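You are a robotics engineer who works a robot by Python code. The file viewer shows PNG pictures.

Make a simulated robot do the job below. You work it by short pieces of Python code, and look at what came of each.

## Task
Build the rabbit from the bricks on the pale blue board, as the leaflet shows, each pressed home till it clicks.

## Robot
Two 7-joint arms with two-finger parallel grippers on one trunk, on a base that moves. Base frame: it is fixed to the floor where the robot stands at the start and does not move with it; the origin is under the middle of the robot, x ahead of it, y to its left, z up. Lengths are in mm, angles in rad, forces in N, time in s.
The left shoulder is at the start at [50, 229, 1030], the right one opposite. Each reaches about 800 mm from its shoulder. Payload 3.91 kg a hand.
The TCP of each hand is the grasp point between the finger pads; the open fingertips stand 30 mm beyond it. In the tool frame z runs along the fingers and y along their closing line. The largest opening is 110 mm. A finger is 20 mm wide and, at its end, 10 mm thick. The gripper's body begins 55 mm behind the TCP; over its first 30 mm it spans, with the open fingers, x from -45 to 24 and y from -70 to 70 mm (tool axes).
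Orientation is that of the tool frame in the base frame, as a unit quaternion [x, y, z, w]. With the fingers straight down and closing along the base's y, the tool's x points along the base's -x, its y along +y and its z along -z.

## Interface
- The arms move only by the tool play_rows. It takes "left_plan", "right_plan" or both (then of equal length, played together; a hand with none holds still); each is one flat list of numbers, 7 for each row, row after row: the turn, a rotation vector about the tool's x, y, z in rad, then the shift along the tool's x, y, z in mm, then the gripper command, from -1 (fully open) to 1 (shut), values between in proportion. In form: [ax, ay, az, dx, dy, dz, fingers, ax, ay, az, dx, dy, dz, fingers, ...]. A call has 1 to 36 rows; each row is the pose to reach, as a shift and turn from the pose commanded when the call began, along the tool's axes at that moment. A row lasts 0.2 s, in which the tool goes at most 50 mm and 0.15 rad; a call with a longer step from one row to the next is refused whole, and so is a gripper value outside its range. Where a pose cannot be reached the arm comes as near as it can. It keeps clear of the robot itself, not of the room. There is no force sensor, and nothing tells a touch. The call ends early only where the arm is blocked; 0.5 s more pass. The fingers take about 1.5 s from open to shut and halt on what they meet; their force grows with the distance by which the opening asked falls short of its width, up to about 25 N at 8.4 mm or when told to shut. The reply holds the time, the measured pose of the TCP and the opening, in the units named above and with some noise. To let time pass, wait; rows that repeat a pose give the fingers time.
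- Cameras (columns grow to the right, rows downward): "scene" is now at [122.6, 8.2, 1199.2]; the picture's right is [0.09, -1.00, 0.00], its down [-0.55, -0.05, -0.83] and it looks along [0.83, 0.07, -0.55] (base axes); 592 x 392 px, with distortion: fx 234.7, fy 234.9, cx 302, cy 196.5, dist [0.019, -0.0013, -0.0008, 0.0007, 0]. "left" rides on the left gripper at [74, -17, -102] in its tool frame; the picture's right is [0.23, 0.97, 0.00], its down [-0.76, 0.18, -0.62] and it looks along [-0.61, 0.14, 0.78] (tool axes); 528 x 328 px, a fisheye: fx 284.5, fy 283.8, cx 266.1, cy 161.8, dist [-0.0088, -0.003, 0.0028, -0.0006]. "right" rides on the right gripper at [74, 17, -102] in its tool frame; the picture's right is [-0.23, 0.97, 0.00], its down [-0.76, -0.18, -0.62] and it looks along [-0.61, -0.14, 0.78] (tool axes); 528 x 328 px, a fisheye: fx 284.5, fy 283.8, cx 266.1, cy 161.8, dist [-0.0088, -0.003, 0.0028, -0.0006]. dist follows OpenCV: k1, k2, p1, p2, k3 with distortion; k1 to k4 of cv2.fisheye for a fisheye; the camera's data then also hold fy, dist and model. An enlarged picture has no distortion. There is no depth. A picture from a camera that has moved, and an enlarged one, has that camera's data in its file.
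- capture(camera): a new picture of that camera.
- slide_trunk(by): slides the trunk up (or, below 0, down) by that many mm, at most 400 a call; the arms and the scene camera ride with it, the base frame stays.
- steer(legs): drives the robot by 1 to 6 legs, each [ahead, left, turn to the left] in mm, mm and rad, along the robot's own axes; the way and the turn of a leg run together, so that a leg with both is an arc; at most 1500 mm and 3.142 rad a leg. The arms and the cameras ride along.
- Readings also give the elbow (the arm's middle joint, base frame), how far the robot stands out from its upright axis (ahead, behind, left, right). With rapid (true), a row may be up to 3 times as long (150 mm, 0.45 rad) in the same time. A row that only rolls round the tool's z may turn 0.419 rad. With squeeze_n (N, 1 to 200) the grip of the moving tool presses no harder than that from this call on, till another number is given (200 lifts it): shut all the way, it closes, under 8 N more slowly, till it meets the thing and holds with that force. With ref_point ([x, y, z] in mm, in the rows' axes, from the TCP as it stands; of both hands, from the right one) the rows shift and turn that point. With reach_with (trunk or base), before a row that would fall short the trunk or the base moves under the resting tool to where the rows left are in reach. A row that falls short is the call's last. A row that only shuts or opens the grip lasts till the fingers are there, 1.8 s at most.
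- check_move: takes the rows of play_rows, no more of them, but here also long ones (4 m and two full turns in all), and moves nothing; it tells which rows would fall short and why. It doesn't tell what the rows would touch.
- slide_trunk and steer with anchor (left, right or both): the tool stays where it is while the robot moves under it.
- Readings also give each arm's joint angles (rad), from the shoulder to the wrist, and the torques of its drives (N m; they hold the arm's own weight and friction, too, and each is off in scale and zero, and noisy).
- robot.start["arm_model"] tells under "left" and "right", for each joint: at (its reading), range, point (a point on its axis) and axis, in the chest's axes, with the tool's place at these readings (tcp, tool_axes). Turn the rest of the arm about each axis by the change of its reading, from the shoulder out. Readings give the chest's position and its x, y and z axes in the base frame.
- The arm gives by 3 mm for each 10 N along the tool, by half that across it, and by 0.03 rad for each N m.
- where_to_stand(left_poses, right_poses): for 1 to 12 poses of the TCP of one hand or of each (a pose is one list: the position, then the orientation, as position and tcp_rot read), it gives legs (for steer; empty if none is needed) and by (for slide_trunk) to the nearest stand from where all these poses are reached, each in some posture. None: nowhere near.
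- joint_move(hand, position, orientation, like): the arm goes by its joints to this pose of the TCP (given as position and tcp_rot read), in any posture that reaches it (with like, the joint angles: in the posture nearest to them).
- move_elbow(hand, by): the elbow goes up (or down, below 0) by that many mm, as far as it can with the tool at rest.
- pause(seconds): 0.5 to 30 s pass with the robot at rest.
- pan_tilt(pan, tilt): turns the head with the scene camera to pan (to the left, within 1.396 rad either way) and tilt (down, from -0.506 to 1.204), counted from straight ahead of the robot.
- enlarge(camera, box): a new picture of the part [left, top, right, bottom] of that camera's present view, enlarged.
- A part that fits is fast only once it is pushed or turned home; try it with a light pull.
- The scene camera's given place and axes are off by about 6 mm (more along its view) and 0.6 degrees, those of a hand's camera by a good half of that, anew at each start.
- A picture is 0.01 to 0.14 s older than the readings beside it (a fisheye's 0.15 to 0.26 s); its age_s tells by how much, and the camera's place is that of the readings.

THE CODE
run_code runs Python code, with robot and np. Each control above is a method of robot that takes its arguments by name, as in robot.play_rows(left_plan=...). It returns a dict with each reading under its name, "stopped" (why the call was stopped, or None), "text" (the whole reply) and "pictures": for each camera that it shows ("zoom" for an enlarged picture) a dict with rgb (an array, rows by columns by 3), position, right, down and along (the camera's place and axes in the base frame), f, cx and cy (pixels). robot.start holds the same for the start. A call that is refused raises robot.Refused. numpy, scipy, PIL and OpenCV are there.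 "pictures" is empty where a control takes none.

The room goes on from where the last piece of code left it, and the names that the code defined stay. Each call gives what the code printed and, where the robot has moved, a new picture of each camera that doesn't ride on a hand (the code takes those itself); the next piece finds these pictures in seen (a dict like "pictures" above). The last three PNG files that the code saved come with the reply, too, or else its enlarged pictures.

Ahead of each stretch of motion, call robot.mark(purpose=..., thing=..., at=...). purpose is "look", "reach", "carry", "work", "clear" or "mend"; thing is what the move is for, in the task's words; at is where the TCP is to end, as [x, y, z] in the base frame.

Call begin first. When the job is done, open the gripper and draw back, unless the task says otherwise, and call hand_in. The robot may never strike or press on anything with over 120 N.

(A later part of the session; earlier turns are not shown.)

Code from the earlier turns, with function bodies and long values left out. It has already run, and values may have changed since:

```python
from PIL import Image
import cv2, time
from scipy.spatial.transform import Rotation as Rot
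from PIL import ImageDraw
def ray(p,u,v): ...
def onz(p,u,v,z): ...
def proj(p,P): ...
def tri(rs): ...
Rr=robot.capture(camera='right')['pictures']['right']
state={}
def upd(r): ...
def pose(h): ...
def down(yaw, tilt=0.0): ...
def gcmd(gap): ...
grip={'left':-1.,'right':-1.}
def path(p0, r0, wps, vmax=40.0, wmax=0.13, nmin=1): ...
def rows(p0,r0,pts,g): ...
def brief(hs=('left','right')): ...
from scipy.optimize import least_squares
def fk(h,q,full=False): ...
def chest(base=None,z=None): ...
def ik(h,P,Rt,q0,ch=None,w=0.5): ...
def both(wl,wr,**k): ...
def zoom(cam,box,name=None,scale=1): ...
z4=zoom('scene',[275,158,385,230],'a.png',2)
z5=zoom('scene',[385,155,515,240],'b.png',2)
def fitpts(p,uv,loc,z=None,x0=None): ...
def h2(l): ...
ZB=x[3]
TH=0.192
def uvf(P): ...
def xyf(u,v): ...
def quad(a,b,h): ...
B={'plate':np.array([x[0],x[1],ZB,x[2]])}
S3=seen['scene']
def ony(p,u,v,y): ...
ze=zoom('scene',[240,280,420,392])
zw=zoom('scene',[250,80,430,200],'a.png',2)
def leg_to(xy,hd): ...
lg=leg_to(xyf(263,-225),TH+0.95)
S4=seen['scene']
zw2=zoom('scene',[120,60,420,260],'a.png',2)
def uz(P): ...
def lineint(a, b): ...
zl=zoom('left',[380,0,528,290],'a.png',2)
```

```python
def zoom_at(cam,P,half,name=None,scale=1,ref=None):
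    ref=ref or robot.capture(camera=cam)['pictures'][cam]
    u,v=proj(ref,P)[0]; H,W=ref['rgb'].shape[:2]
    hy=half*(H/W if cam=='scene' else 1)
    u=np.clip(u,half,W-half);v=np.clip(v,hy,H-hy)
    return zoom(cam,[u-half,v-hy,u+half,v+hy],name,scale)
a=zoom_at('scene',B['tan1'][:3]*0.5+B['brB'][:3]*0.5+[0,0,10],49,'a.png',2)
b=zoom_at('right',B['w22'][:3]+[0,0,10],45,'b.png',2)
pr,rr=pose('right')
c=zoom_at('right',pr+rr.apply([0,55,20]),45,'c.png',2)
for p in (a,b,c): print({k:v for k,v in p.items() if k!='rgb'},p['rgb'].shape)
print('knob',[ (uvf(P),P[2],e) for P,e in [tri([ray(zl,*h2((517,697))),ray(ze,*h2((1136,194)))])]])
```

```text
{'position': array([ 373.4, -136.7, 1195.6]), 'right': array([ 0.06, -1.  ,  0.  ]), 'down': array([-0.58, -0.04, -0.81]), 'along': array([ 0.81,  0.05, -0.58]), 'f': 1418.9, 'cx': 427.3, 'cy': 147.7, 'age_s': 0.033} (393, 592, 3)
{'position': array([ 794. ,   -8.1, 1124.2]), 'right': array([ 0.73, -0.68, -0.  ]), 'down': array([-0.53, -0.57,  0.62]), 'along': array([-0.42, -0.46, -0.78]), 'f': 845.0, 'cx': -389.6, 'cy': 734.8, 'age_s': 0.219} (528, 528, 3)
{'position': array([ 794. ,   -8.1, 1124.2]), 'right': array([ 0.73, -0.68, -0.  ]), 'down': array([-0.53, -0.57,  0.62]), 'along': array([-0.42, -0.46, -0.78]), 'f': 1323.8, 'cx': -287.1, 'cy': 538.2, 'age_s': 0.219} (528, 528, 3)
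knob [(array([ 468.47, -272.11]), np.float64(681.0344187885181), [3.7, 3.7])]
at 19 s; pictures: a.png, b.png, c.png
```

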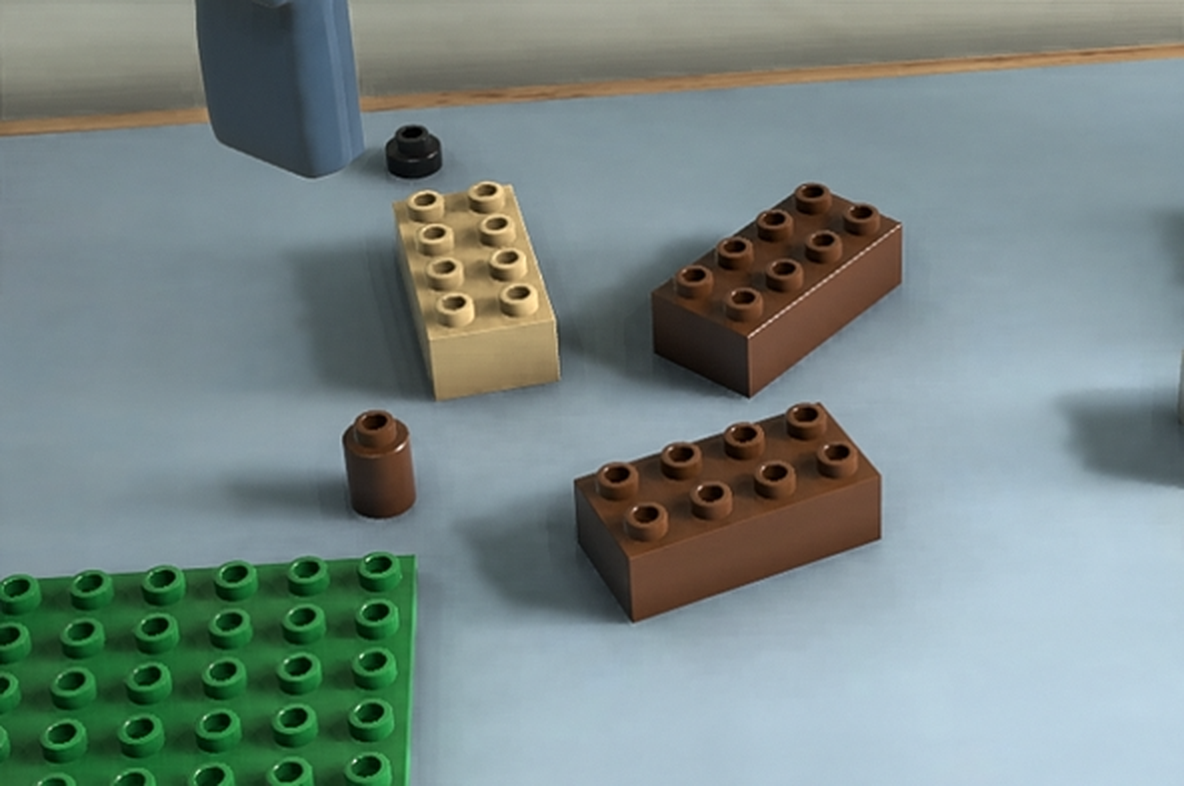

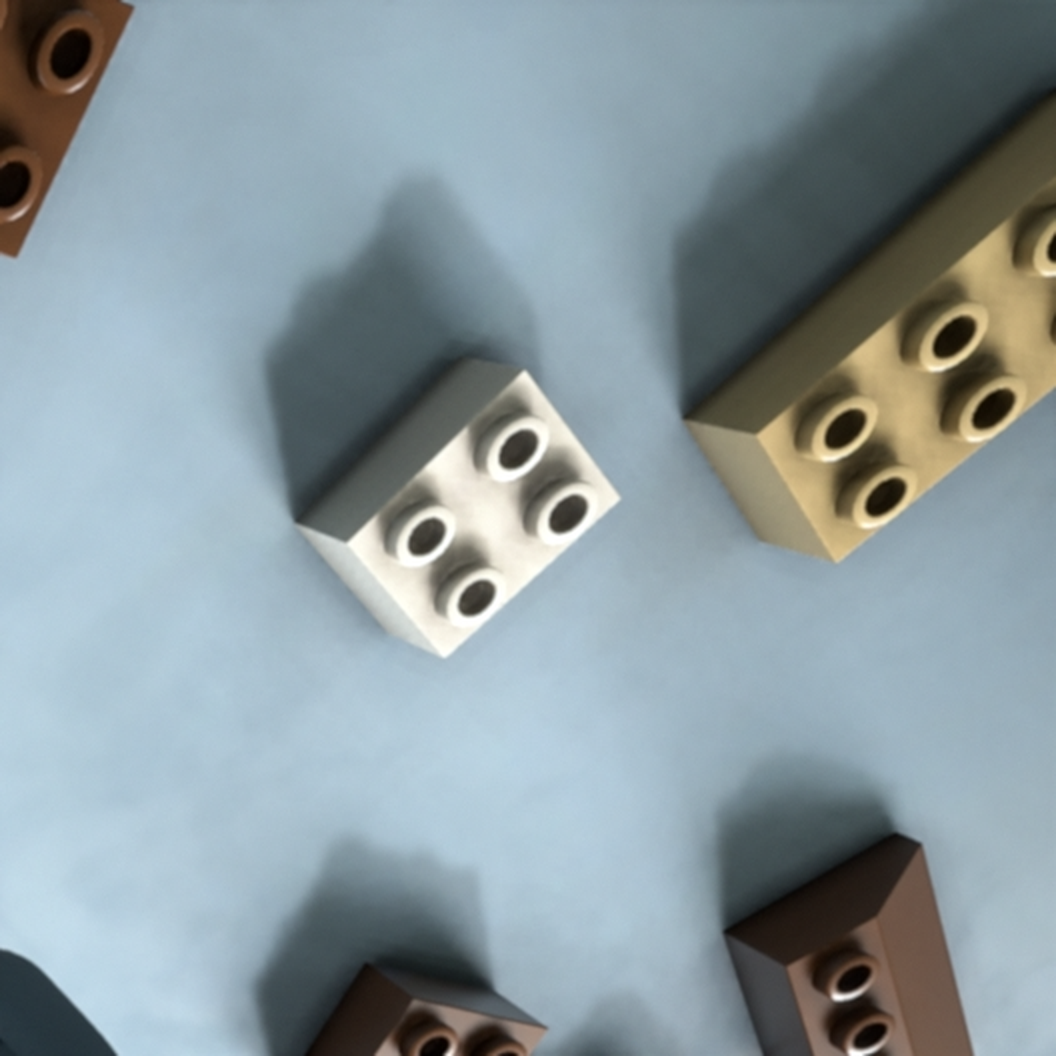

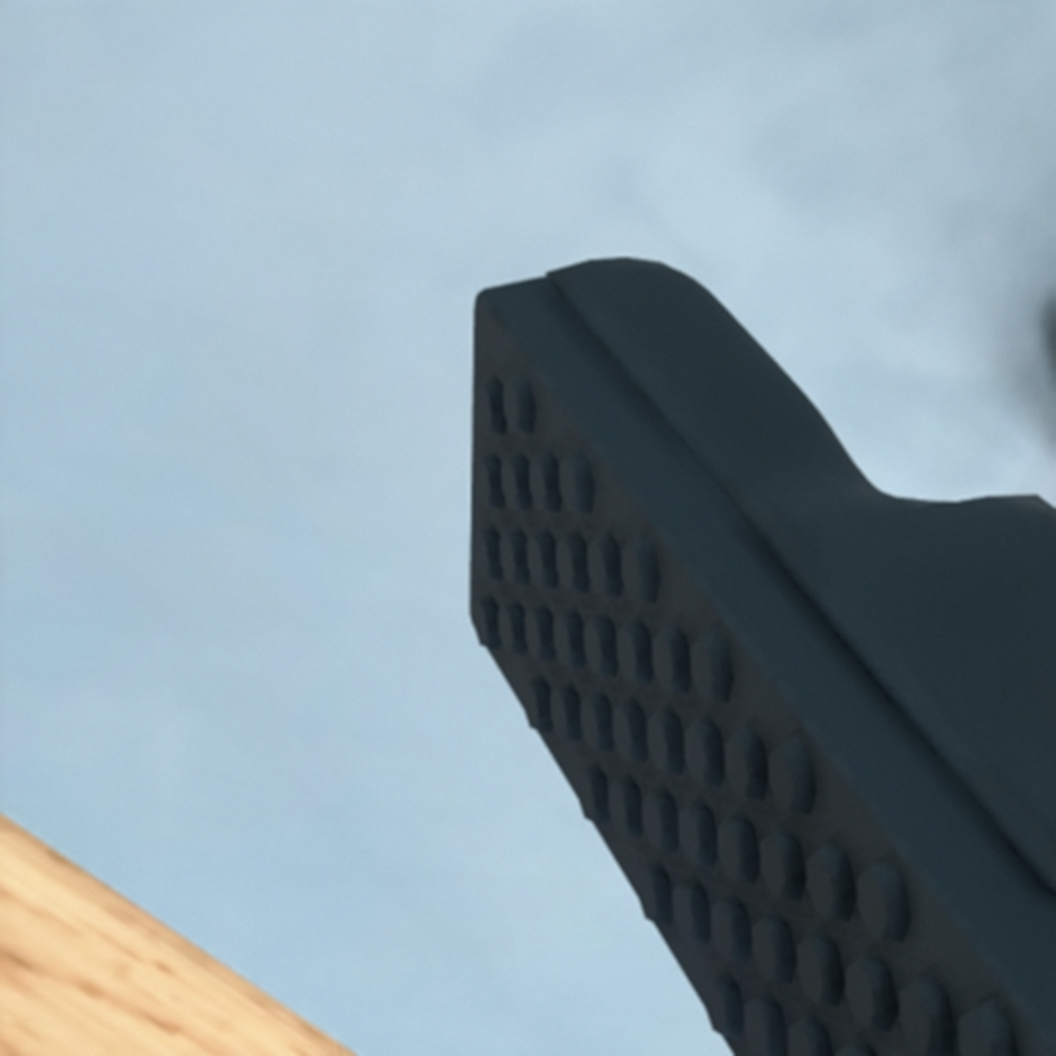

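```python
open('fitlib.py','w').write('''
import numpy as np, cv2
from scipy.spatial.transform import Rotation as Rot
from scipy.optimize import least_squares
from scipy.ndimage import map_coordinates
from PIL import Image, ImageDraw
DIM=dict(P=16.,RS=4.7,RI=2.8,SH=4.4,BH=19.2,PH=6.4,G=0.1,LIP=3.4)
SPEC={'plate':('box',10,6,'PH'),'w23':('box',3,2,'BH'),'grn':('box',2,2,'PH'),'red':('box',2,2,'PH'),'tile':('tile',2,1,'PH'),'slope':('slope',4,2,'BH')}
for n in 'brA brB brC brD tan1 tan2'.split(): SPEC[n]=('box',4,2,'BH')
for n in 'w22 br22 pur org'.split(): SPEC[n]=('box',2,2,'BH')
for n in 'pk1 pk2 bc1 bc2'.split(): SPEC[n]=('round',1,1,'BH')
for n in 'bk1 bk2'.split(): SPEC[n]=('round',1,1,'PH')
def T4(p,R=None):
    T=np.eye(4);T[:3,3]=p
    if R is not None: T[:3,:3]=R.as_matrix() if hasattr(R,'as_matrix') else R
    return T
def Tp(b): return T4(b[:3],Rot.from_euler('z',b[3]))
def Tx(x): return T4(x[:3],Rot.from_rotvec(x[3:6]))
def bp(T): return np.r_[T[:3,3],np.arctan2(T[1,0],T[0,0])]
def ap(T,P): return P@T[:3,:3].T+T[:3,3]
def boxpl(lo,hi): return np.array([[1,0,0,hi[0]],[-1,0,0,-lo[0]],[0,1,0,hi[1]],[0,-1,0,-lo[1]],[0,0,1,hi[2]],[0,0,-1,-lo[2]]],float)
def cylpl(x,y,r,z0,z1,n=12):
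    a=np.arange(n)*2*np.pi/n
    return np.r_[np.c_[np.cos(a),np.sin(a),0*a,r*0.97+x*np.cos(a)+y*np.sin(a)],[[0,0,1,z1],[0,0,-1,-z0]]]
def geom(n,D=None):
    D=D or DIM; k,nx,ny,hk=SPEC[n]; h=D[hk]; a=nx*D['P']/2-D['G']; b=ny*D['P']/2-D['G']
    P=[];T=[];K=[];prims=[]
    def seg(p,q,m,kind):
        p=np.array(p,float);q=np.array(q,float)
        for s in (np.arange(m)+1)/(m+1): P.append(p+(q-p)*s);T.append((q-p)/np.linalg.norm(q-p));K.append(kind)
    def circ(x,y,z,r,m,kind):
        for t in (np.arange(m)+.5)*2*np.pi/m: P.append([x+r*np.cos(t),y+r*np.sin(t),z]);T.append([-np.sin(t),np.cos(t),0]);K.append(kind)
    mv=8 if hk=='BH' else 3
    if k in('box','tile'):
        C=[(a,b),(-a,b),(-a,-b),(a,-b)]
        for i in range(4):
            m=7*(nx if i%2==0 else ny)
            seg((*C[i],h),(*C[(i+1)%4],h),m,0);seg((*C[i],0),(*C[(i+1)%4],0),m,1);seg((*C[i],0),(*C[i],h),mv,2)
        prims.append(boxpl((-a,-b,0),(a,b,h)))
    elif k=='slope':
        pr=[(-b,0),(b,0),(b,D['LIP']),(0,h),(-b,h)]
        for i in range(5):
            y,z=pr[i];y2,z2=pr[(i+1)%5]
            seg((-a,y,z),(a,y,z),28,1 if z==0 else 0)
            for s in(-a,a): seg((s,y,z),(s,y2,z2),[14,1,9,7,8][i],1 if i==0 else 0)
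        nn=np.array([0,h-D['LIP'],b]);nn/=np.linalg.norm(nn)
        prims.append(np.r_[boxpl((-a,-b,0),(a,b,h)),[np.r_[nn,nn[2]*h]]])
    else:
        circ(0,0,h,a,36,0);circ(0,0,0,a,36,1);prims.append(cylpl(0,0,a,0,h,24))
    if k!='tile':
        for i in range(nx):
            for j in range(1 if k=='slope' else ny):
                x=(i-(nx-1)/2)*D['P'];y=(j-(ny-1)/2)*D['P'];m=8 if n=='plate' else (20 if k=='round' else 12)
                circ(x,y,h+D['SH'],D['RS'],m,3);circ(x,y,h+D['SH'],D['RI'],m,4)
                prims.append(cylpl(x,y,D['RS'],h,h+D['SH']))
    return dict(P=np.array(P),T=np.array(T),K=np.array(K),prims=prims,a=a,b=b,h=h,kind=k)
GE={}
def regeom():
    for n in SPEC: GE[n]=geom(n)
regeom()
def camT(p): 
    M=np.array([p['right'],p['down'],p['along']],float).T
    U,_,Vt=np.linalg.svd(M)
    return T4(p['position'],U@Vt)
def pin(p,Tc,W):
    c=(W-Tc[:3,3])@Tc[:3,:3]
    z=np.maximum(c[:,2],1.)
    return np.c_[c[:,0]/z*p['f']+p['cx'],c[:,1]/z*p['f']+p['cy']]
def hidden(o,W,occ):
    # occ: list of (T, prims)
    H=np.zeros(len(W),bool)
    for T,prims in occ:
        Ti=np.linalg.inv(T);ol=ap(Ti,o[None])[0];Wl=ap(Ti,W);d=Wl-ol;L=np.linalg.norm(d,axis=1)
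        for pl in prims:
            den=d@pl[:,:3].T;num=(pl[:,3]-0.05)-pl[:,:3]@ol
            with np.errstate(divide='ignore',invalid='ignore'): t=num[None]/den
            t0=np.where(den<0,t,-9).max(1);t1=np.where(den>0,t,9).min(1)
            H|=(np.minimum(t1,1)-np.maximum(t0,0))*L>0.25
    return H
def handprims(gap,m=0.8):
    g=gap/2;o=[]
    for s in(1,-1):
        for th,z0,z1 in((10,0,30+m),(16,-60,8)):
            ys=sorted([s*(g-0.3),s*(g+th+m)]);o.append(boxpl((-10-m,ys[0],z0),(10+m,ys[1],z1)))
    o.append(boxpl((-45,-72,-88),(26,72,-53)))
    return o
def prep(p):
    if 'img' not in p: p['img']=cv2.GaussianBlur(np.sqrt(p['rgb'].astype(np.float32)/255)*255,(0,0),0.8)
    return p['img']
def samples(p,Tc,n,T,occ,kinds=None):
    g=GE[n];P=g['P'];Tn=g['T'];K=g['K'];idx=np.arange(len(P))
    if g['kind']=='round':
        ol=ap(np.linalg.inv(T),Tc[:3,3][None])[0];an=np.arctan2(ol[1],ol[0]);da=np.arccos(min(1,g['a']/np.hypot(*ol[:2])))
        m=10 if g['h']>10 else 3
        E=[[g['a']*np.cos(an+s*da),g['a']*np.sin(an+s*da),g['h']*(i+1)/(m+1)] for s in(1,-1) for i in range(m)]
        P=np.r_[P,E];Tn=np.r_[Tn,[[0,0,1]]*len(E)];K=np.r_[K,[2]*len(E)];idx=np.r_[idx,[-1]*len(E)]
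    W=ap(T,P);uv=pin(p,Tc,W);H,Wd=p['rgb'].shape[:2]
    ok=(uv[:,0]>6)&(uv[:,1]>6)&(uv[:,0]<Wd-7)&(uv[:,1]<H-7)
    if kinds is not None: ok&=np.isin(K,kinds)
    if ok.any():
        i=np.where(ok)[0];ok[i[hidden(Tc[:3,3],W[i],occ)]]=False
    P,Tn,K,idx,W,uv=P[ok],Tn[ok],K[ok],idx[ok],W[ok],uv[ok]
    t=pin(p,Tc,W+Tn@T[:3,:3].T*0.1)-uv;t/=np.linalg.norm(t,axis=1)[:,None]+1e-9
    return dict(P=P,K=K,idx=idx,uv=uv,t=t,n=np.c_[-t[:,1],t[:,0]],sc=p['f']/np.maximum((W-Tc[:3,3])@Tc[:3,2],1))
def search(p,s,Rmm):
    if len(s['uv'])==0: return None
    img=prep(p);R=max(2.0,Rmm*float(np.median(s['sc'])));st=0.5 if R<12 else 1.
    o=np.arange(-np.ceil(R/st)-2,np.ceil(R/st)+3)*st;pr=0
    for k in(-1.2,0,1.2):
        q=s['uv'][:,None]+s['n'][:,None]*o[None,:,None]+s['t'][:,None]*k
        pr=pr+np.stack([map_coordinates(img[...,c],[q[...,1],q[...,0]],order=1,mode='nearest') for c in range(3)],-1)/3
    d=(pr[:,2:]-pr[:,:-2])/(2*st);g=np.linalg.norm(d,axis=2);o=o[1:-1]
    hole=s['K']==4
    if hole.any():
        # the normal of an anticlockwise circle seen from above points outward: it gets brighter that way
        g[hole]*=np.where(d[hole].sum(2)>0,1,0.1)
    pk=(g[:,1:-1]>=g[:,:-2])&(g[:,1:-1]>=g[:,2:])
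    sc=np.sqrt(g[:,1:-1])*pk*np.exp(-0.5*(o[1:-1]/(0.9*R))**2)
    j=sc.argmax(1)+1;r=np.arange(len(j));a,b,c=g[r,j-1],g[r,j],g[r,j+1]
    off=o[j]+st*np.clip(0.5*(a-c)/np.minimum(a-2*b+c,-1e-6),-.5,.5)
    ok=(sc.max(1)>0)&(b>1.5)
    m={k:v[ok] for k,v in s.items()};m['m']=(s['uv']+s['n']*off[:,None])[ok];m['w']=np.sqrt(np.clip(b[ok]/8,0,1));m['off']=off[ok]
    return m
def near_occ(n,Ts,o):
    c=Ts[n][:3,3];out=[]
    for k,T in Ts.items():
        if k==n or np.linalg.norm(T[:3,3]-c)<(170 if 'plate' in(k,n) else 110):
            out.append((T,GE[k]['prims'] if not(k=='plate' and n!='plate' and T[2,3]+14<c[2]) else GE[k]['prims'][:1]))
    return out
def fit(views,model,x0,names,Rs=(4,2.5,1.5,1,0.6),prior=None,xs=None,kinds=None,dimf=None):
    # model(x)->(list of camera T, list of dicts of part T); names: per view the parts to measure
    x=np.array(x0,float);xs=np.ones(len(x)) if xs is None else np.array(xs,float)
    for R in Rs:
        Tcs,Tss=model(x);M=[]
        for vi,p in enumerate(views):
            for n in names[vi]:
                occ=near_occ(n,Tss[vi],Tcs[vi][:3,3])+p.get('occ',[])
                m=search(p,samples(p,Tcs[vi],n,Tss[vi][n],occ,kinds),R)
                if m is not None and len(m['P'])>3: M.append((vi,n,m))
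        def res(y,parts=False):
            Tcs,Tss=model(y*xs);o=[]
            for vi,n,m in M:
                P=m['P'] if dimf is None else m['P']+dimf(y*xs,n,m['idx'])
                e=((pin(views[vi],Tcs[vi],ap(Tss[vi][n],P))-m['m'])*m['n']).sum(1)/m['sc']
                s=max(0.15,R*0.3,0.5/float(np.median(m['sc'])))
                o.append(e if parts else m['w']*np.sign(e)*np.sqrt(np.log1p((e/s)**2))*views[vi].get('wt',1))
            if parts: return o
            if prior is not None: o.append(prior(y*xs))
            return np.concatenate(o)
        s=least_squares(res,x/xs,diff_step=None,method='lm' if len(res(x/xs))>len(x) else 'trf',max_nfev=12*(len(x)+1));x=s.x*xs
    e=res(x/xs,True)
    info=[(vi,n,len(ee),round(float(np.median(np.abs(ee))),2),round(float((np.abs(ee)<0.3).mean()),2)) for (vi,n,m),ee in zip(M,e)]
    return x,info
def overlay(p,Tc,Ts,names,scale=2,cols=None):
    im=Image.fromarray(p['rgb']).resize((int(p['rgb'].shape[1]*scale),int(p['rgb'].shape[0]*scale)),Image.LANCZOS);d=ImageDraw.Draw(im)
    for n in names:
        s=samples(p,Tc,n,Ts[n],near_occ(n,Ts,Tc[:3,3])+p.get('occ',[]))
        for u,v in (s['uv']+.5)*scale-.5: d.ellipse([u-1,v-1,u+1,v+1],fill=(cols or {}).get(n,(255,0,255)))
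    return im
''')
import sys;sys.path.insert(0,'.')
import importlib,fitlib;importlib.reload(fitlib);from fitlib import *
def snap(cam,P,half,ref=None):
    p=zoom_at(cam,P,half,ref=ref);p['cam']=cam;p['base']=list(state['robot x, y, heading'])
    pr,rr=pose('right');p['tool']=T4(pr,rr);p['gap']=state['right_finger_gap'];p['occ']=[(p['tool'],handprims(p['gap']))]
    return p
Ts={n:Tp(b) for n,b in B.items()}
v1=snap('scene',[800,40,770],60); v2=snap('scene',[930,-50,770],49); v3=snap('scene',[1000,-270,770],49)
v4=snap('right',[925,-290,775],70); v5=snap('right',[720,10,775],70)
ims=[overlay(p,camT(p),Ts,list(B),1) for p in (v1,v2,v3,v4,v5)]
def sheet(ims,name,nc=2):
    w=max(i.width for i in ims);h=max(i.height for i in ims);nr=-(-len(ims)//nc)
    o=Image.new('RGB',(w*min(nc,len(ims)),h*nr))
    for k,i in enumerate(ims): o.paste(i,((k%nc)*w,(k//nc)*h))
    o.save(name)
sheet(ims[:3],'a.png');sheet(ims[3:],'b.png')
```

```text
at 19 s; pictures: a.png, b.png
```

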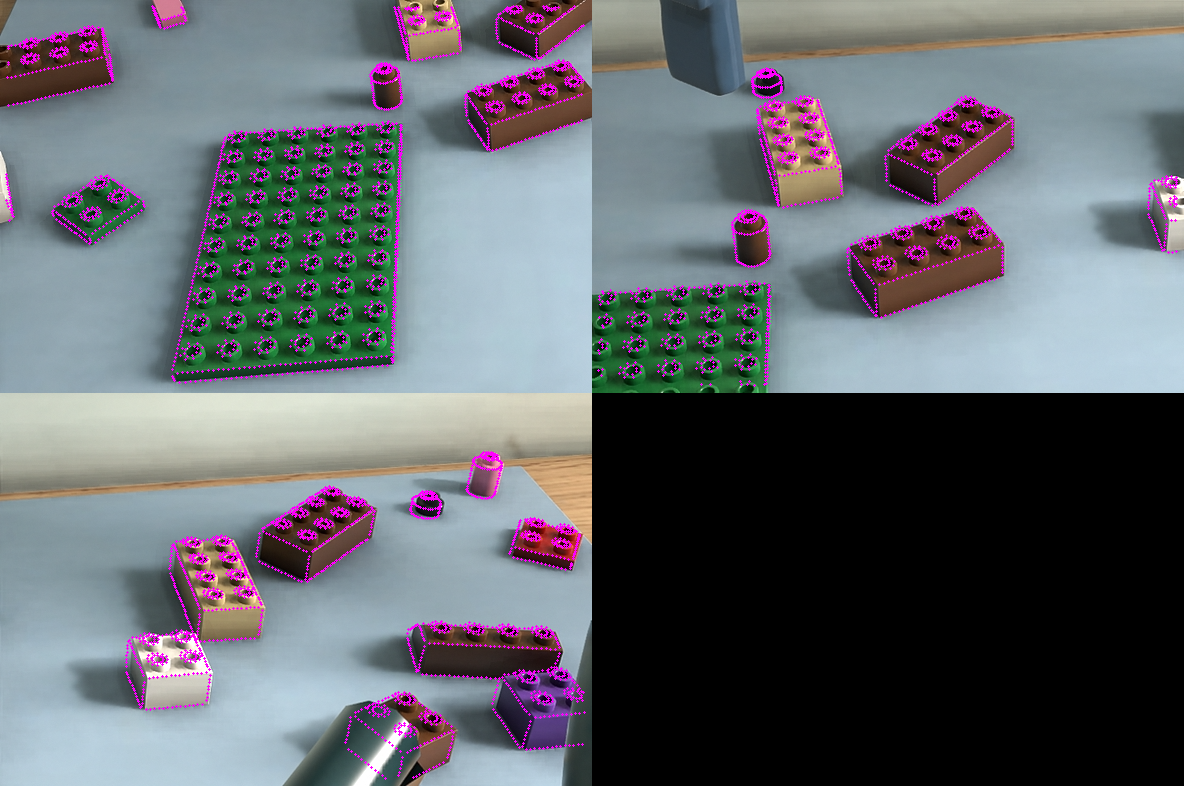

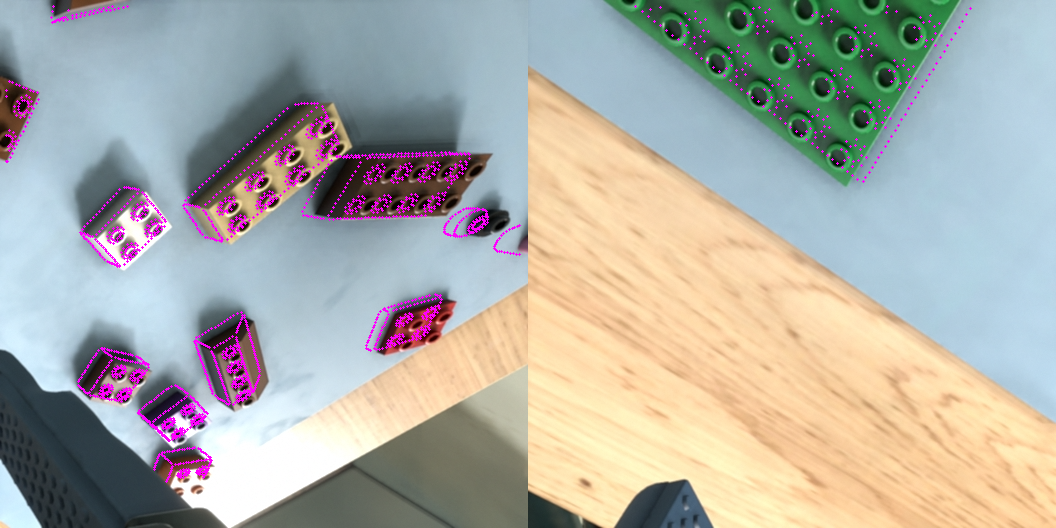

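```python
v6=snap('scene',[880,190,770],55); v7=snap('scene',[990,100,770],49)
for p in (z4,z5): p['cam']='scene'
views=[z4,z5,v1,v2,v3,v6,v7,v4,v5]; grp=[0,0,1,1,1,1,1,2,2]
names=[[n for n in B]]*2+[list(B),list(B),[n for n in B if n not in('br22','pur','org','bc2')],list(B),list(B),['w22','tan2','slope','br22','pur','brB'],['plate']]
PN=list(B)
def mk(x):
    Tc=[camT(p)@Tx(x[6*g:6*g+6]) for p,g in zip(views,grp)]
    T={n:Tp([x[19+3*i],x[20+3*i],x[18],x[21+3*i]]) for i,n in enumerate(PN)}
    return Tc,[T]*len(views)
x0=np.r_[np.zeros(18),ZB,np.concatenate([B[n][[0,1,3]] for n in PN])]
xs=np.r_[[1,1,1,.002,.002,.002]*3,1,[1,1,.02]*len(PN)]
# step 1: cameras only
t0=time.time()
for g in (1,2):
    vi=[i for i in range(len(views)) if grp[i]==g]
    y,info=fit([views[i] for i in vi],lambda y:([camT(views[i])@Tx(y) for i in vi],[Ts]*len(vi)),np.zeros(6),[names[i] for i in vi],Rs=(7,5,3,2),xs=xs[:6],prior=lambda y:y/np.array([4,4,4,.008,.008,.008]))
    x0[6*g:6*g+6]=y;print(g,y[:3],y[3:]*1000,time.time()-t0)
sig=np.array([4,4,5,.008,.008,.008])
def prior(x):
    return np.r_[x[:6]/sig*2,(x[6:12]-x[:6])/np.array([1.5,1.5,1.5,.002,.002,.002])*2,x[12:18]/(sig*.55)*2,[x[21+3*i]*10 for i,n in enumerate(PN) if SPEC[n][0]=='round']]
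x,info=fit(views,mk,x0,names,Rs=(2.5,1.5,1),xs=xs,prior=prior)
print(time.time()-t0,x[18]);print((x[:18]*([1,1,1,1000,1000,1000]*3)).reshape(3,6));print(info)
xb=x.copy()
Tc,TT=mk(x)
sheet([overlay(views[i],Tc[i],TT[i],PN,1) for i in (2,4,7,8)],'a.png')
```

```text
1 [-0.71 -0.01  1.06] [-0.23 -0.52 -0.24] 4.225383758544922
2 [ 8.52 -7.87  5.9 ] [-8.66 -8.35 -5.59] 5.038485288619995
49.81265950202942 770.3264764189147
[[ -4.64  -0.87 -12.43   1.    -0.13  -2.84]
 [ -3.51  -2.34 -11.63   0.04   0.16  -4.08]
 [  2.12  -1.65   0.33  -8.43  -4.76  -5.51]]
[(0, 'plate', 1279, 0.24, 0.61), (0, 'brA', 326, 0.28, 0.53), (0, 'w23', 262, 0.25, 0.59), (0, 'grn', 174, 0.27, 0.55), (0, 'tan1', 328, 0.26, 0.56), (0, 'brC', 325, 0.28, 0.52), (0, 'brB', 317, 0.21, 0.6), (0, 'tile', 72, 0.14, 0.88), (0, 'pk1', 110, 0.22, 0.6), (0, 'bk1', 96, 0.24, 0.57), (0, 'bc1', 109, 0.2, 0.72), (1, 'tan2', 309, 0.26, 0.58), (1, 'brD', 323, 0.29, 0.52), (1, 'w22', 186, 0.24, 0.58), (1, 'red', 181, 0.3, 0.5), (1, 'slope', 198, 0.24, 0.57), (1, 'br22', 190, 0.31, 0.48), (1, 'pur', 189, 0.2, 0.63), (1, 'org', 194, 0.2, 0.63), (1, 'bk2', 96, 0.33, 0.45), (1, 'pk2', 107, 0.22, 0.66), (1, 'bc2', 108, 0.15, 0.68), (2, 'plate', 1277, 0.19, 0.71), (2, 'brA', 253, 0.23, 0.64), (2, 'w23', 26, 0.15, 0.73), (2, 'grn', 181, 0.14, 0.74), (2, 'tan1', 151, 0.17, 0.72), (2, 'brC', 141, 0.23, 0.72), (2, 'brB', 308, 0.16, 0.7), (2, 'tile', 44, 0.12, 0.57), (2, 'bc1', 108, 0.17, 0.76), (3, 'plate', 365, 0.15, 0.75), (3, 'tan1', 328, 0.13, 0.81), (3, 'brC', 323, 0.2, 0.71), (3, 'brB', 323, 0.17, 0.77), (3, 'w22', 68, 0.12, 0.85), (3, 'bk1', 96, 0.17, 0.7), (3, 'bc1', 104, 0.13, 0.83), (4, 'tan2', 330, 0.15, 0.81), (4, 'brD', 323, 0.19, 0.7), (4, 'w22', 193, 0.13, 0.76), (4, 'red', 178, 0.2, 0.71), (4, 'slope', 202, 0.15,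 0.83), (4, 'bk2', 92, 0.21, 0.71), (4, 'pk2', 110, 0.16, 0.82), (5, 'plate', 464, 0.13, 0.82), (5, 'brA', 322, 0.18, 0.66), (5, 'w23', 264, 0.15, 0.7), (5, 'grn', 181, 0.17, 0.73), (5, 'tile', 72, 0.14, 0.68), (5, 'pk1', 110, 0.18, 0.71), (6, 'plate', 136, 0.13, 0.75), (6, 'brA', 176, 0.19, 0.6), (6, 'tan1', 323, 0.16, 0.81), (6, 'brC', 42, 0.27, 0.55), (6, 'brB', 126, 0.19, 0.73), (6, 'tile', 72, 0.17, 0.75), (6, 'pk1', 109, 0.17, 0.7), (6, 'bk1', 95, 0.18, 0.66), (6, 'bc1', 108, 0.14, 0.77), (7, 'w22', 182, 0.29, 0.51), (7, 'tan2', 331, 0.25, 0.59), (7, 'slope', 234, 0.31, 0.49), (7, 'br22', 185, 0.39, 0.41), (7, 'pur', 189, 0.45, 0.31), (7, 'brB', 56, 0.17, 0.75), (8, 'plate', 308, 0.19, 0.72)]
at 19 s; pictures: a.png
```

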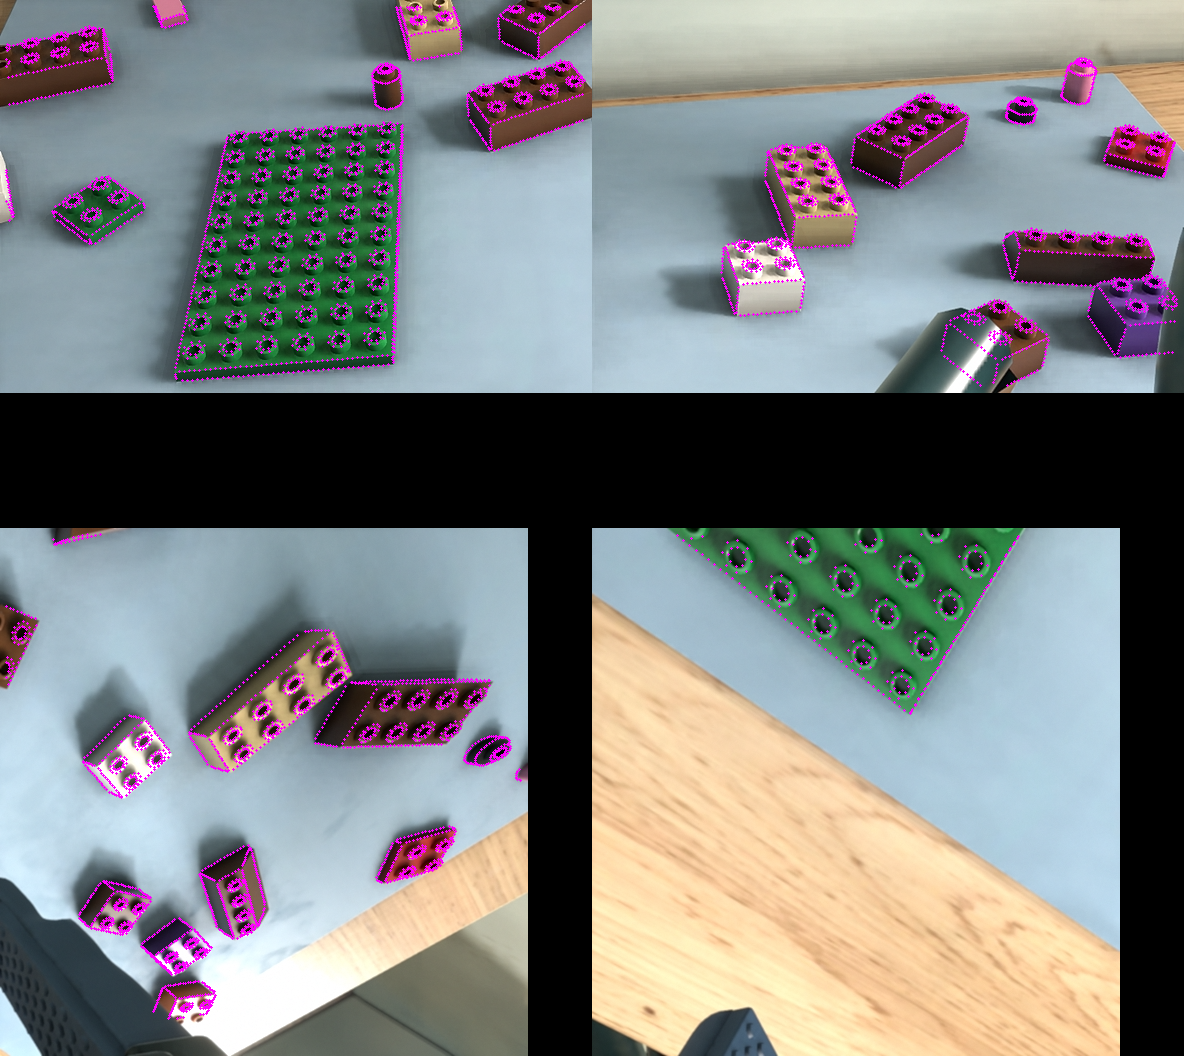

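```python
for i,n in enumerate(PN): B[n]=np.array([xb[19+3*i],xb[20+3*i],xb[18],xb[21+3*i]])
Ts={n:Tp(b) for n,b in B.items()}; ZB=xb[18]
CS=xb[6:12].copy(); CH=xb[12:18].copy()
keys=['RS','RI','SH','BH','PH','G','LIP']
DK={n:np.array([(geom(n,{**DIM,k:DIM[k]+.1})['P']-GE[n]['P'])/.1 for k in keys]) for n in SPEC}
def dimf(x,n,idx): return np.einsum('k,kij->ij',x[:7],DK[n][:,idx])*(idx>=0)[:,None]
vi=[2,3,4,5,6,7,8]
def mk2(x):
    return [camT(views[i])@Tx((CS+x[7:13]) if grp[i]==1 else (CH+x[13:19])) for i in vi],[Ts]*len(vi)
y,info=fit([views[i] for i in vi],mk2,np.zeros(19),[names[i] for i in vi],Rs=(1.2,0.8),xs=np.r_[[.2]*7,xs[:12]],dimf=dimf)
print({k:round(DIM[k]+y[i],2) for i,k in enumerate(keys)},y[7:10],y[13:16])
pr,rr=pose('right');TT0=T4(pr,rr)
f1=snap('right',ap(TT0,np.array([[0,55,22.]]))[0],36);f2=snap('right',ap(TT0,np.array([[0,-55,22.]]))[0],36)
CT=np.linalg.inv(TT0)@camT(f1);print(CT.round(4))
ims=[]
for p,s in((f1,1),(f2,-1)):
    im=Image.fromarray(p['rgb']).resize((1056,1056),Image.LANCZOS);d=ImageDraw.Draw(im)
    W=ap(TT0,np.array([[a,s*54.95,z] for a in(10,-10) for z in(30,20,10,0)]))
    for Tc_,col in((camT(p),'red'),(camT(p)@Tx(CH),'yellow')):
        for u,v in (pin(p,Tc_,W)+.5)*2-.5: d.ellipse([u-3,v-3,u+3,v+3],fill=col)
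    im.save('a.png' if s==1 else 'b.png')
```

```text
{'RS': np.float64(4.6), 'RI': np.float64(2.66), 'SH': np.float64(4.27), 'BH': np.float64(18.95), 'PH': np.float64(6.26), 'G': np.float64(0.16), 'LIP': np.float64(6.15)} [-0.05  0.09  0.21] [ 0.07 -0.95 -0.22]
[[  -0.23   -0.76   -0.61   75.58]
 [   0.97   -0.18   -0.14   17.11]
 [  -0.     -0.62    0.78 -103.45]
 [   0.      0.      0.      1.  ]]
at 19 s; pictures: a.png, b.png
```

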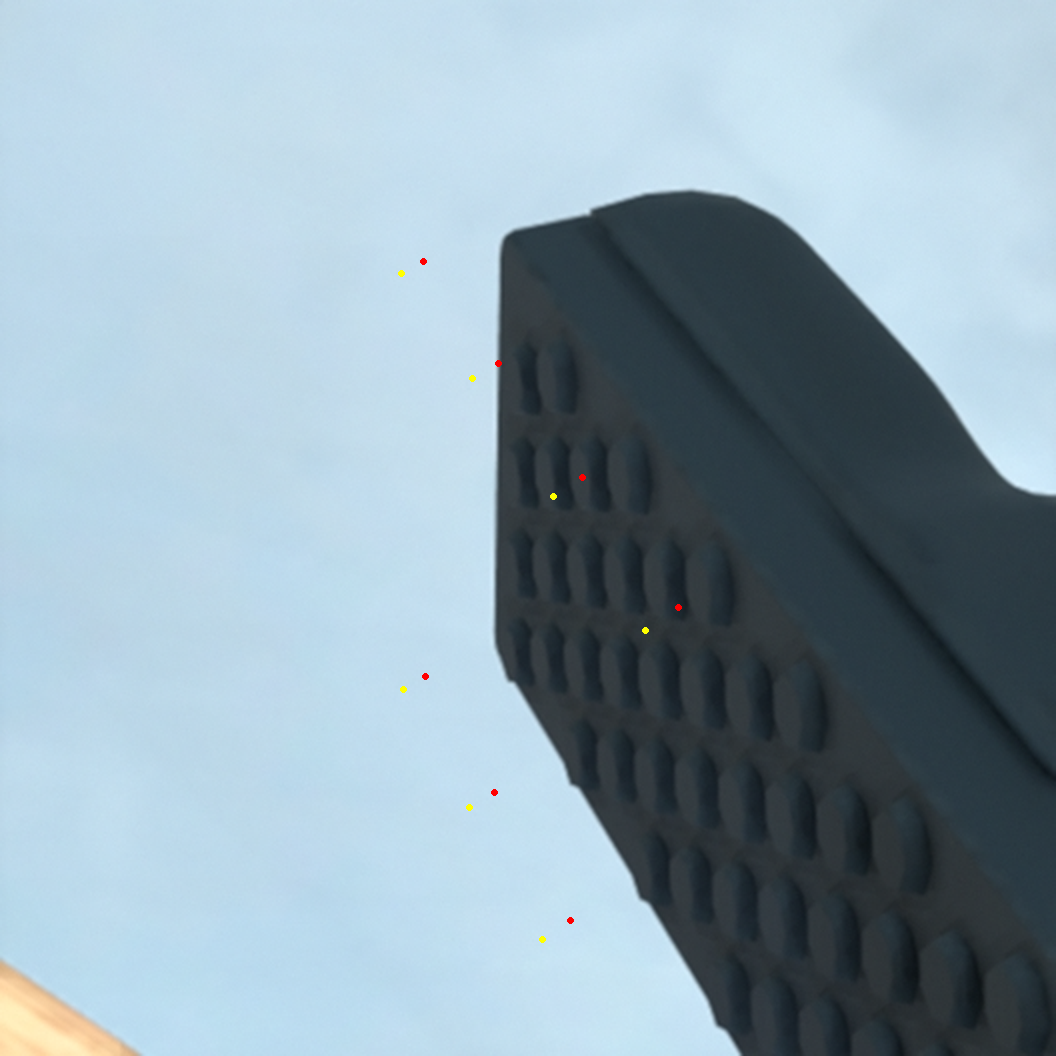

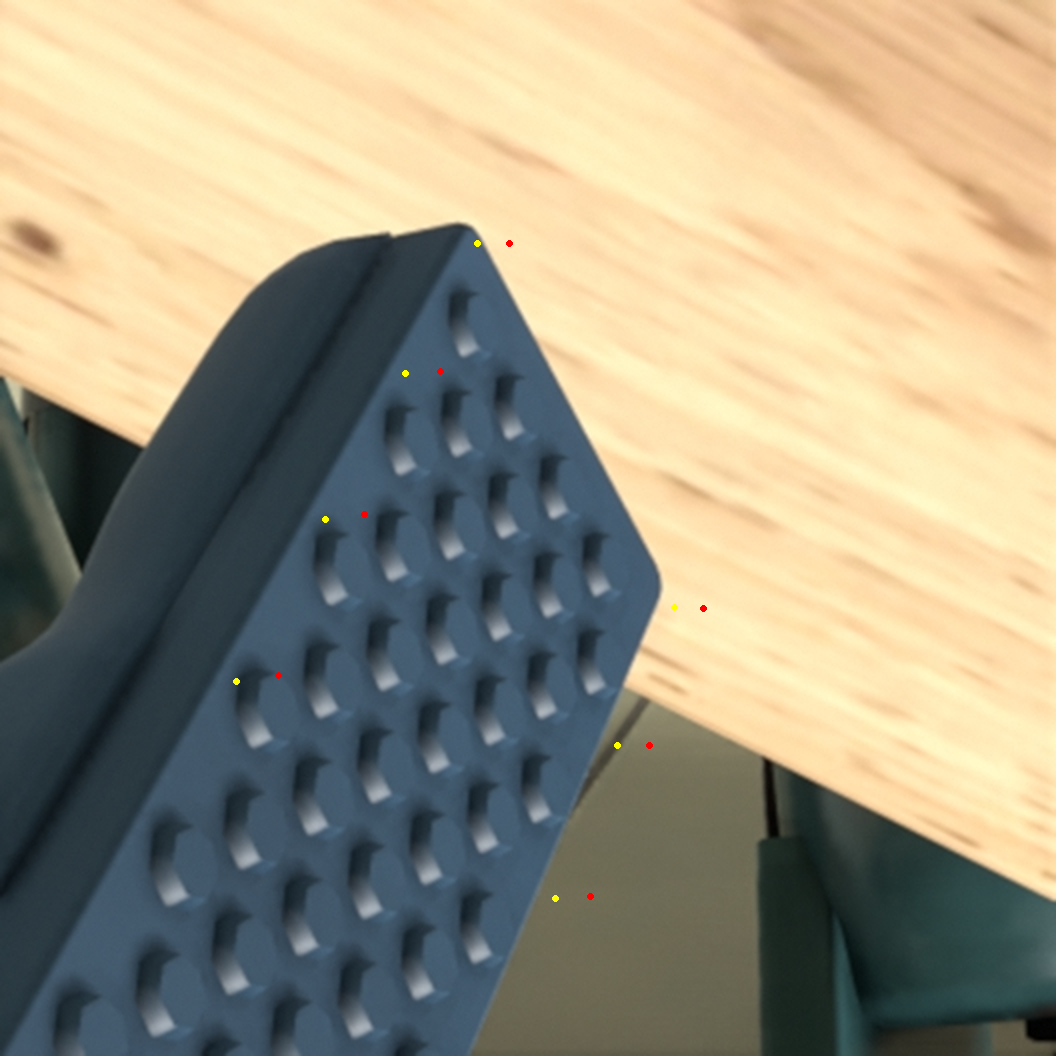

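```python
Rn=np.linalg.inv(T4([0,0,0],Rot.from_quat(robot.start['right_tcp_rot'])))[:3,:3]@camT(Rr)[:3,:3]
print(Rn.round(4),CT[:3,:3].round(4),Rot.from_matrix(Rn.T@CT[:3,:3]).as_rotvec()*1000)
CN=T4([74,17,-102.3],Rot.from_matrix([Rn,CT[:3,:3]]).mean())
obs=[(f1,1,10,(503,234)),(f1,1,-10,(495,647)),(f2,-1,10,(471,222)),(f2,-1,-10,(665,585))]
lines=[(f2,-1,10,(8,1030)),(f2,-1,-10,(470,1056)),(f1,1,10,(1050,962))]
def fres(x):
    Tc=CN@Tx(x[:6]);o=[]
    for p,s,a,uv in obs: o+=list((pin(p,Tc,np.array([[a*x[7]/10,s*x[6],30]]))[0]-h2(uv))/1.5)
    for p,s,a,uv in lines:
        q=pin(p,Tc,np.array([[a*x[7]/10,s*x[6],30],[a*x[7]/10,s*x[6],0]]));t=(q[1]-q[0])/np.linalg.norm(q[1]-q[0]);e=h2(uv)-q[0];o.append((t[0]*e[1]-t[1]*e[0])/5)
    return np.r_[o,x[:3]/3,(x[3:6]-CH[3:])/.003,(x[6]-55.4)/.4,(x[7]-10)/.3]
s=least_squares(fres,np.r_[CH,55.4,10],x_scale=[1,1,1,.003,.003,.003,1,1]);print(s.x[:3],s.x[3:6]*1000,s.x[6:],s.fun)
print('cam in tool',(CN@Tx(s.x[:6]))[:3,3],'bundle',(CN@Tx(CH))[:3,3])
CC=CN@Tx(s.x[:6])
DIM.update(RS=4.65,RI=2.7,SH=4.4,BH=19.2,PH=6.4,G=0.14,LIP=6.2);regeom()
sh=np.array(state['chest position'])+np.array(state['chest axes']).T@[50,-229,0]
for n,b in B.items(): print(n,b.round(2),uvf(b).round(),round(np.linalg.norm(b[:2]-sh[:2])))
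print(uvf(sh))
```

```text
[[-0.23 -0.76 -0.61]
 [ 0.97 -0.18 -0.14]
 [-0.   -0.63  0.78]] [[-0.23 -0.76 -0.61]
 [ 0.97 -0.18 -0.14]
 [-0.   -0.62  0.78]] [ 5.52 -1.55  4.01]
[ 0.14 -1.68  2.64] [-7.38 -5.46 -4.84] [55.65  9.64] [-0.33 -0.35  0.25  0.66 -0.41 -0.04  0.12 -0.45  1.07 -0.07  0.13  0.05 -0.56  0.88  0.35 -0.23  0.23  0.62 -1.19]
cam in tool [ 73.64  17.06 -99.19] bundle [  74.57   19.31 -101.01]
plate [767.24  32.84 770.33   0.16] [ 759. -114.] 395
brA [886.83 214.74 770.33  -1.14] [912.  42.] 610
w23 [784.94 211.76 770.33   0.54] [811.  58.] 546
grn [779.5  142.86 770.33  -0.58] [792.  -9.] 487
tan1 [954.82   2.33 770.33   0.34] [ 938. -180.] 530
brC [961.57 -75.88 770.33  -0.59] [ 929. -258.] 505
brB [871.53 -72.07 770.33  -1.02] [ 842. -237.] 422
tile [959.71 171.22 770.33   0.55] [975. -15.] 631
tan2 [ 988.57 -225.11  770.33    0.16] [ 927. -410.] 503
brD [1047.53 -285.5   770.33   -0.72] [ 974. -480.] 563
w22 [ 916.59 -196.95  770.33    0.19] [ 862. -368.] 433
red [1054.8  -414.24  770.33   -0.41] [ 956. -608.] 593
slope [ 949.64 -354.73  770.33   -1.6 ] [ 864. -529.] 476
br22 [ 873.2  -300.57  770.33   -0.96] [ 800. -462.] 391
pur [ 898.72 -371.73  770.33    0.2 ] [ 811. -536.] 431
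org [ 886.35 -441.36  770.33   -0.55] [ 786. -602.] 445
pk1 [1001.59  165.82  770.33   -0.22] [1015.  -28.] 659
bk1 [1027.27   32.96  770.33   -0.29] [1015. -164.] 608
bc1 [881.12  12.17 770.33  -0.29] [ 867. -156.] 471
bk2 [1093.18 -356.53  770.33   -0.28] [1005. -559.] 617
pk2 [1118.63 -393.88  770.33   -0.15] [1023. -600.] 649
bc2 [ 823.91 -475.89  770.33   -0.26] [ 718. -624.] 409
[ 430.54 -333.83]
at 19 s; pictures: none, as the robot has not moved
```

```python
inv=np.linalg.inv
def Rz(a): return T4([0,0,0],Rot.from_euler('z',a))
def Tr(x,y,z): return T4([x,y,z])
def slot(i,j,z,yaw=0): return Ts['plate']@Rz(np.pi)@Tr((i-4.5)*16,(j-2.5)*16,z)@Rz(yaw)
def sp(T): return T[:3,3].copy(),Rot.from_matrix(T[:3,:3])
def yawof(T): return np.arctan2(-T[0,1],T[1,1])
CNi=inv(CN);CCi=inv(CC)
cur=camT(f1)@CNi
held=None;HT=None
def mkrows(wps,gap=None,vmax=40.,wmax=0.13,nmin=1,hold=0,g0=None,T0=None):
    p0,r0=sp(cur if T0 is None else T0);pts=path(p0,r0,[sp(w) for w in wps],vmax,wmax,nmin);pts+=[pts[-1]]*hold
    g=grip['right'] if gap is None else gcmd(gap)
    gs=[g]*len(pts)
    if g0: gs[:g0]=[grip['right']]*g0
    return rows(p0,r0,pts,gs),g
def go(wps,purpose,thing,gap=None,check=True,**k):
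    global cur
    extra={x:k.pop(x) for x in('squeeze_n',) if x in k}
    pl_,g=mkrows(wps,gap,**k)
    if check:
        c=robot.check_move(right_plan=pl_)['text']
        if 'short' in c: raise RuntimeError(c)
    robot.mark(purpose=purpose,thing=thing,at=[float(v) for v in wps[-1][:3,3]])
    r=upd(robot.play_rows(right_plan=pl_,**extra));grip['right']=g;cur=wps[-1].copy()
    if r['stopped']:
        print('STOPPED',r['stopped']);cur=T4(*pose('right'));raise RuntimeError(r['stopped'])
    return r
def fingers(gap,purpose,thing,**k):
    robot.mark(purpose=purpose,thing=thing,at=[float(v) for v in cur[:3,3]])
    g=gcmd(gap);r=upd(robot.play_rows(right_plan=[0,0,0,0,0,0,g],**k));grip['right']=g
    return r
def grasp_pose(n,psi,tip,tilt=0.,dx=0.,dy=0.):
    # fingertips' middle 'tip' mm above the part's underside
    Rt=down(psi,tilt);P=Ts[n][:3,3]+[0,0,tip]
    return T4(P,Rt)@Tr(dx,dy,-30)
def up(T,d): return Tr(0,0,d)@T
def clearance(T,gap,skip=()):
    pts=np.array([[a,s*(gap/2+t),z] for s in(1,-1) for z,th in((30,10),(20,10),(8,16),(-10,16),(-30,16)) for a in np.linspace(-10,10,6) for t in np.linspace(0,th,4)])
    W=ap(T,pts);o={}
    for n,Tn in Ts.items():
        if n in skip or np.linalg.norm(Tn[:2,3]-T[:2,3])>170: continue
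        l=ap(inv(Tn),W);o[n]=round(float(min((l@pl[:,:3].T-pl[:,3]).max(1).min() for pl in GE[n]['prims'])),1)
    return {k:v for k,v in o.items() if v<15}
def hsnap(Ptool,half):
    ref=robot.capture(camera='right')['pictures']['right']
    Tc=camT(ref);W=ap(Tc@CCi,np.array([Ptool],float))[0]
    return zoom_at('right',W,half,ref=ref)
def look(parts,spots,T0=None,Rs=(4,2.5,1.5,0.9,0.6),fitheld=True,show='a.png',hp=None,tiltsig=.006):
    # returns the tool pose seen against the fixed parts; refits the held part's pose in the tool
    global HT,lastviews
    vs=[hsnap(P,h) for P,h in spots];gap=state['right_finger_gap']
    Tread=camT(vs[0])@CNi;Tv=Tread.copy() if T0 is None else T0.copy()
    def model(x):
        Tt=Tv@Tx(x[:6]);TT=dict(Ts)
        if held: TT[held]=Tt@HT@Tx(x[6:12])
        for p in vs: p['occ']=[(Tt,handprims(gap))]
        return [Tt@CC]*len(vs),[TT]*len(vs)
    sg=np.array([3,3,3,tiltsig,tiltsig,.008]+list(hp or [2,2,2,.02,.02,.02]))
    nm=list(parts)+([held] if held and fitheld else [])
    x,info=fit(vs,model,np.zeros(12),[nm]*len(vs),Rs=Rs,xs=[1,1,1,.005,.005,.005,1,1,1,.02,.02,.02],prior=lambda x:x/sg*1.5)
    Tc,TT=model(x);Tt=Tv@Tx(x[:6])
    if held: HT=HT@Tx(x[6:12])
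    lastviews=(vs,Tc,TT,nm)
    if show: sheet([overlay(p,Tc[0],TT[0],nm,1.3 if len(vs)>1 else 2,{held:(255,255,0)}) for p in vs],show)
    d=inv(Tread)@Tt
    print(' fit',[i[1:] for i in info],'| seen-read',Tt[:3,3]-Tread[:3,3],Rot.from_matrix(d[:3,:3]).as_rotvec()*1000,'| seen-cmd',Tt[:3,3]-cur[:3,3])
    if held: print(' held change',x[6:9],x[9:12]*1000)
    return Tt
n='brC';G=grasp_pose(n,B[n][3]-np.pi/2,8.5)
print(clearance(G,78,[n]))
go([up(G,70),up(G,32)],'reach','brown 2x4 brick',gap=78);brief(['right'])
Tt=look([n,'tan1','brB','bc1'],[([0,0,50],90)])
```

```text
{'tan1': 12.8}
right [962.4 -75.1 841.1] yaw -2.156 z-axis [0.003, -0.005, -1.0] gap 77.8 q [2.018, 1.281, -2.161, 1.328, -1.415, 1.45, 0.028] elbow [787.2, -321.1, 1063.6]
t 21.4 stopped None base [264.4, -168.9, 1.01] chest z 1029.3 out [547.0, 295.0, 595.0, 598.0]
 fit [('brC', 320, 0.13, 0.84), ('tan1', 25, 0.07, 0.68), ('brB', 68, 0.12, 0.84)] | seen-read [ 3.92  1.12 -0.23] [-8.98 -2.27 -4.55] | seen-cmd [3.79 0.49 0.7 ]
at 21 s; pictures: scene, a.png
```

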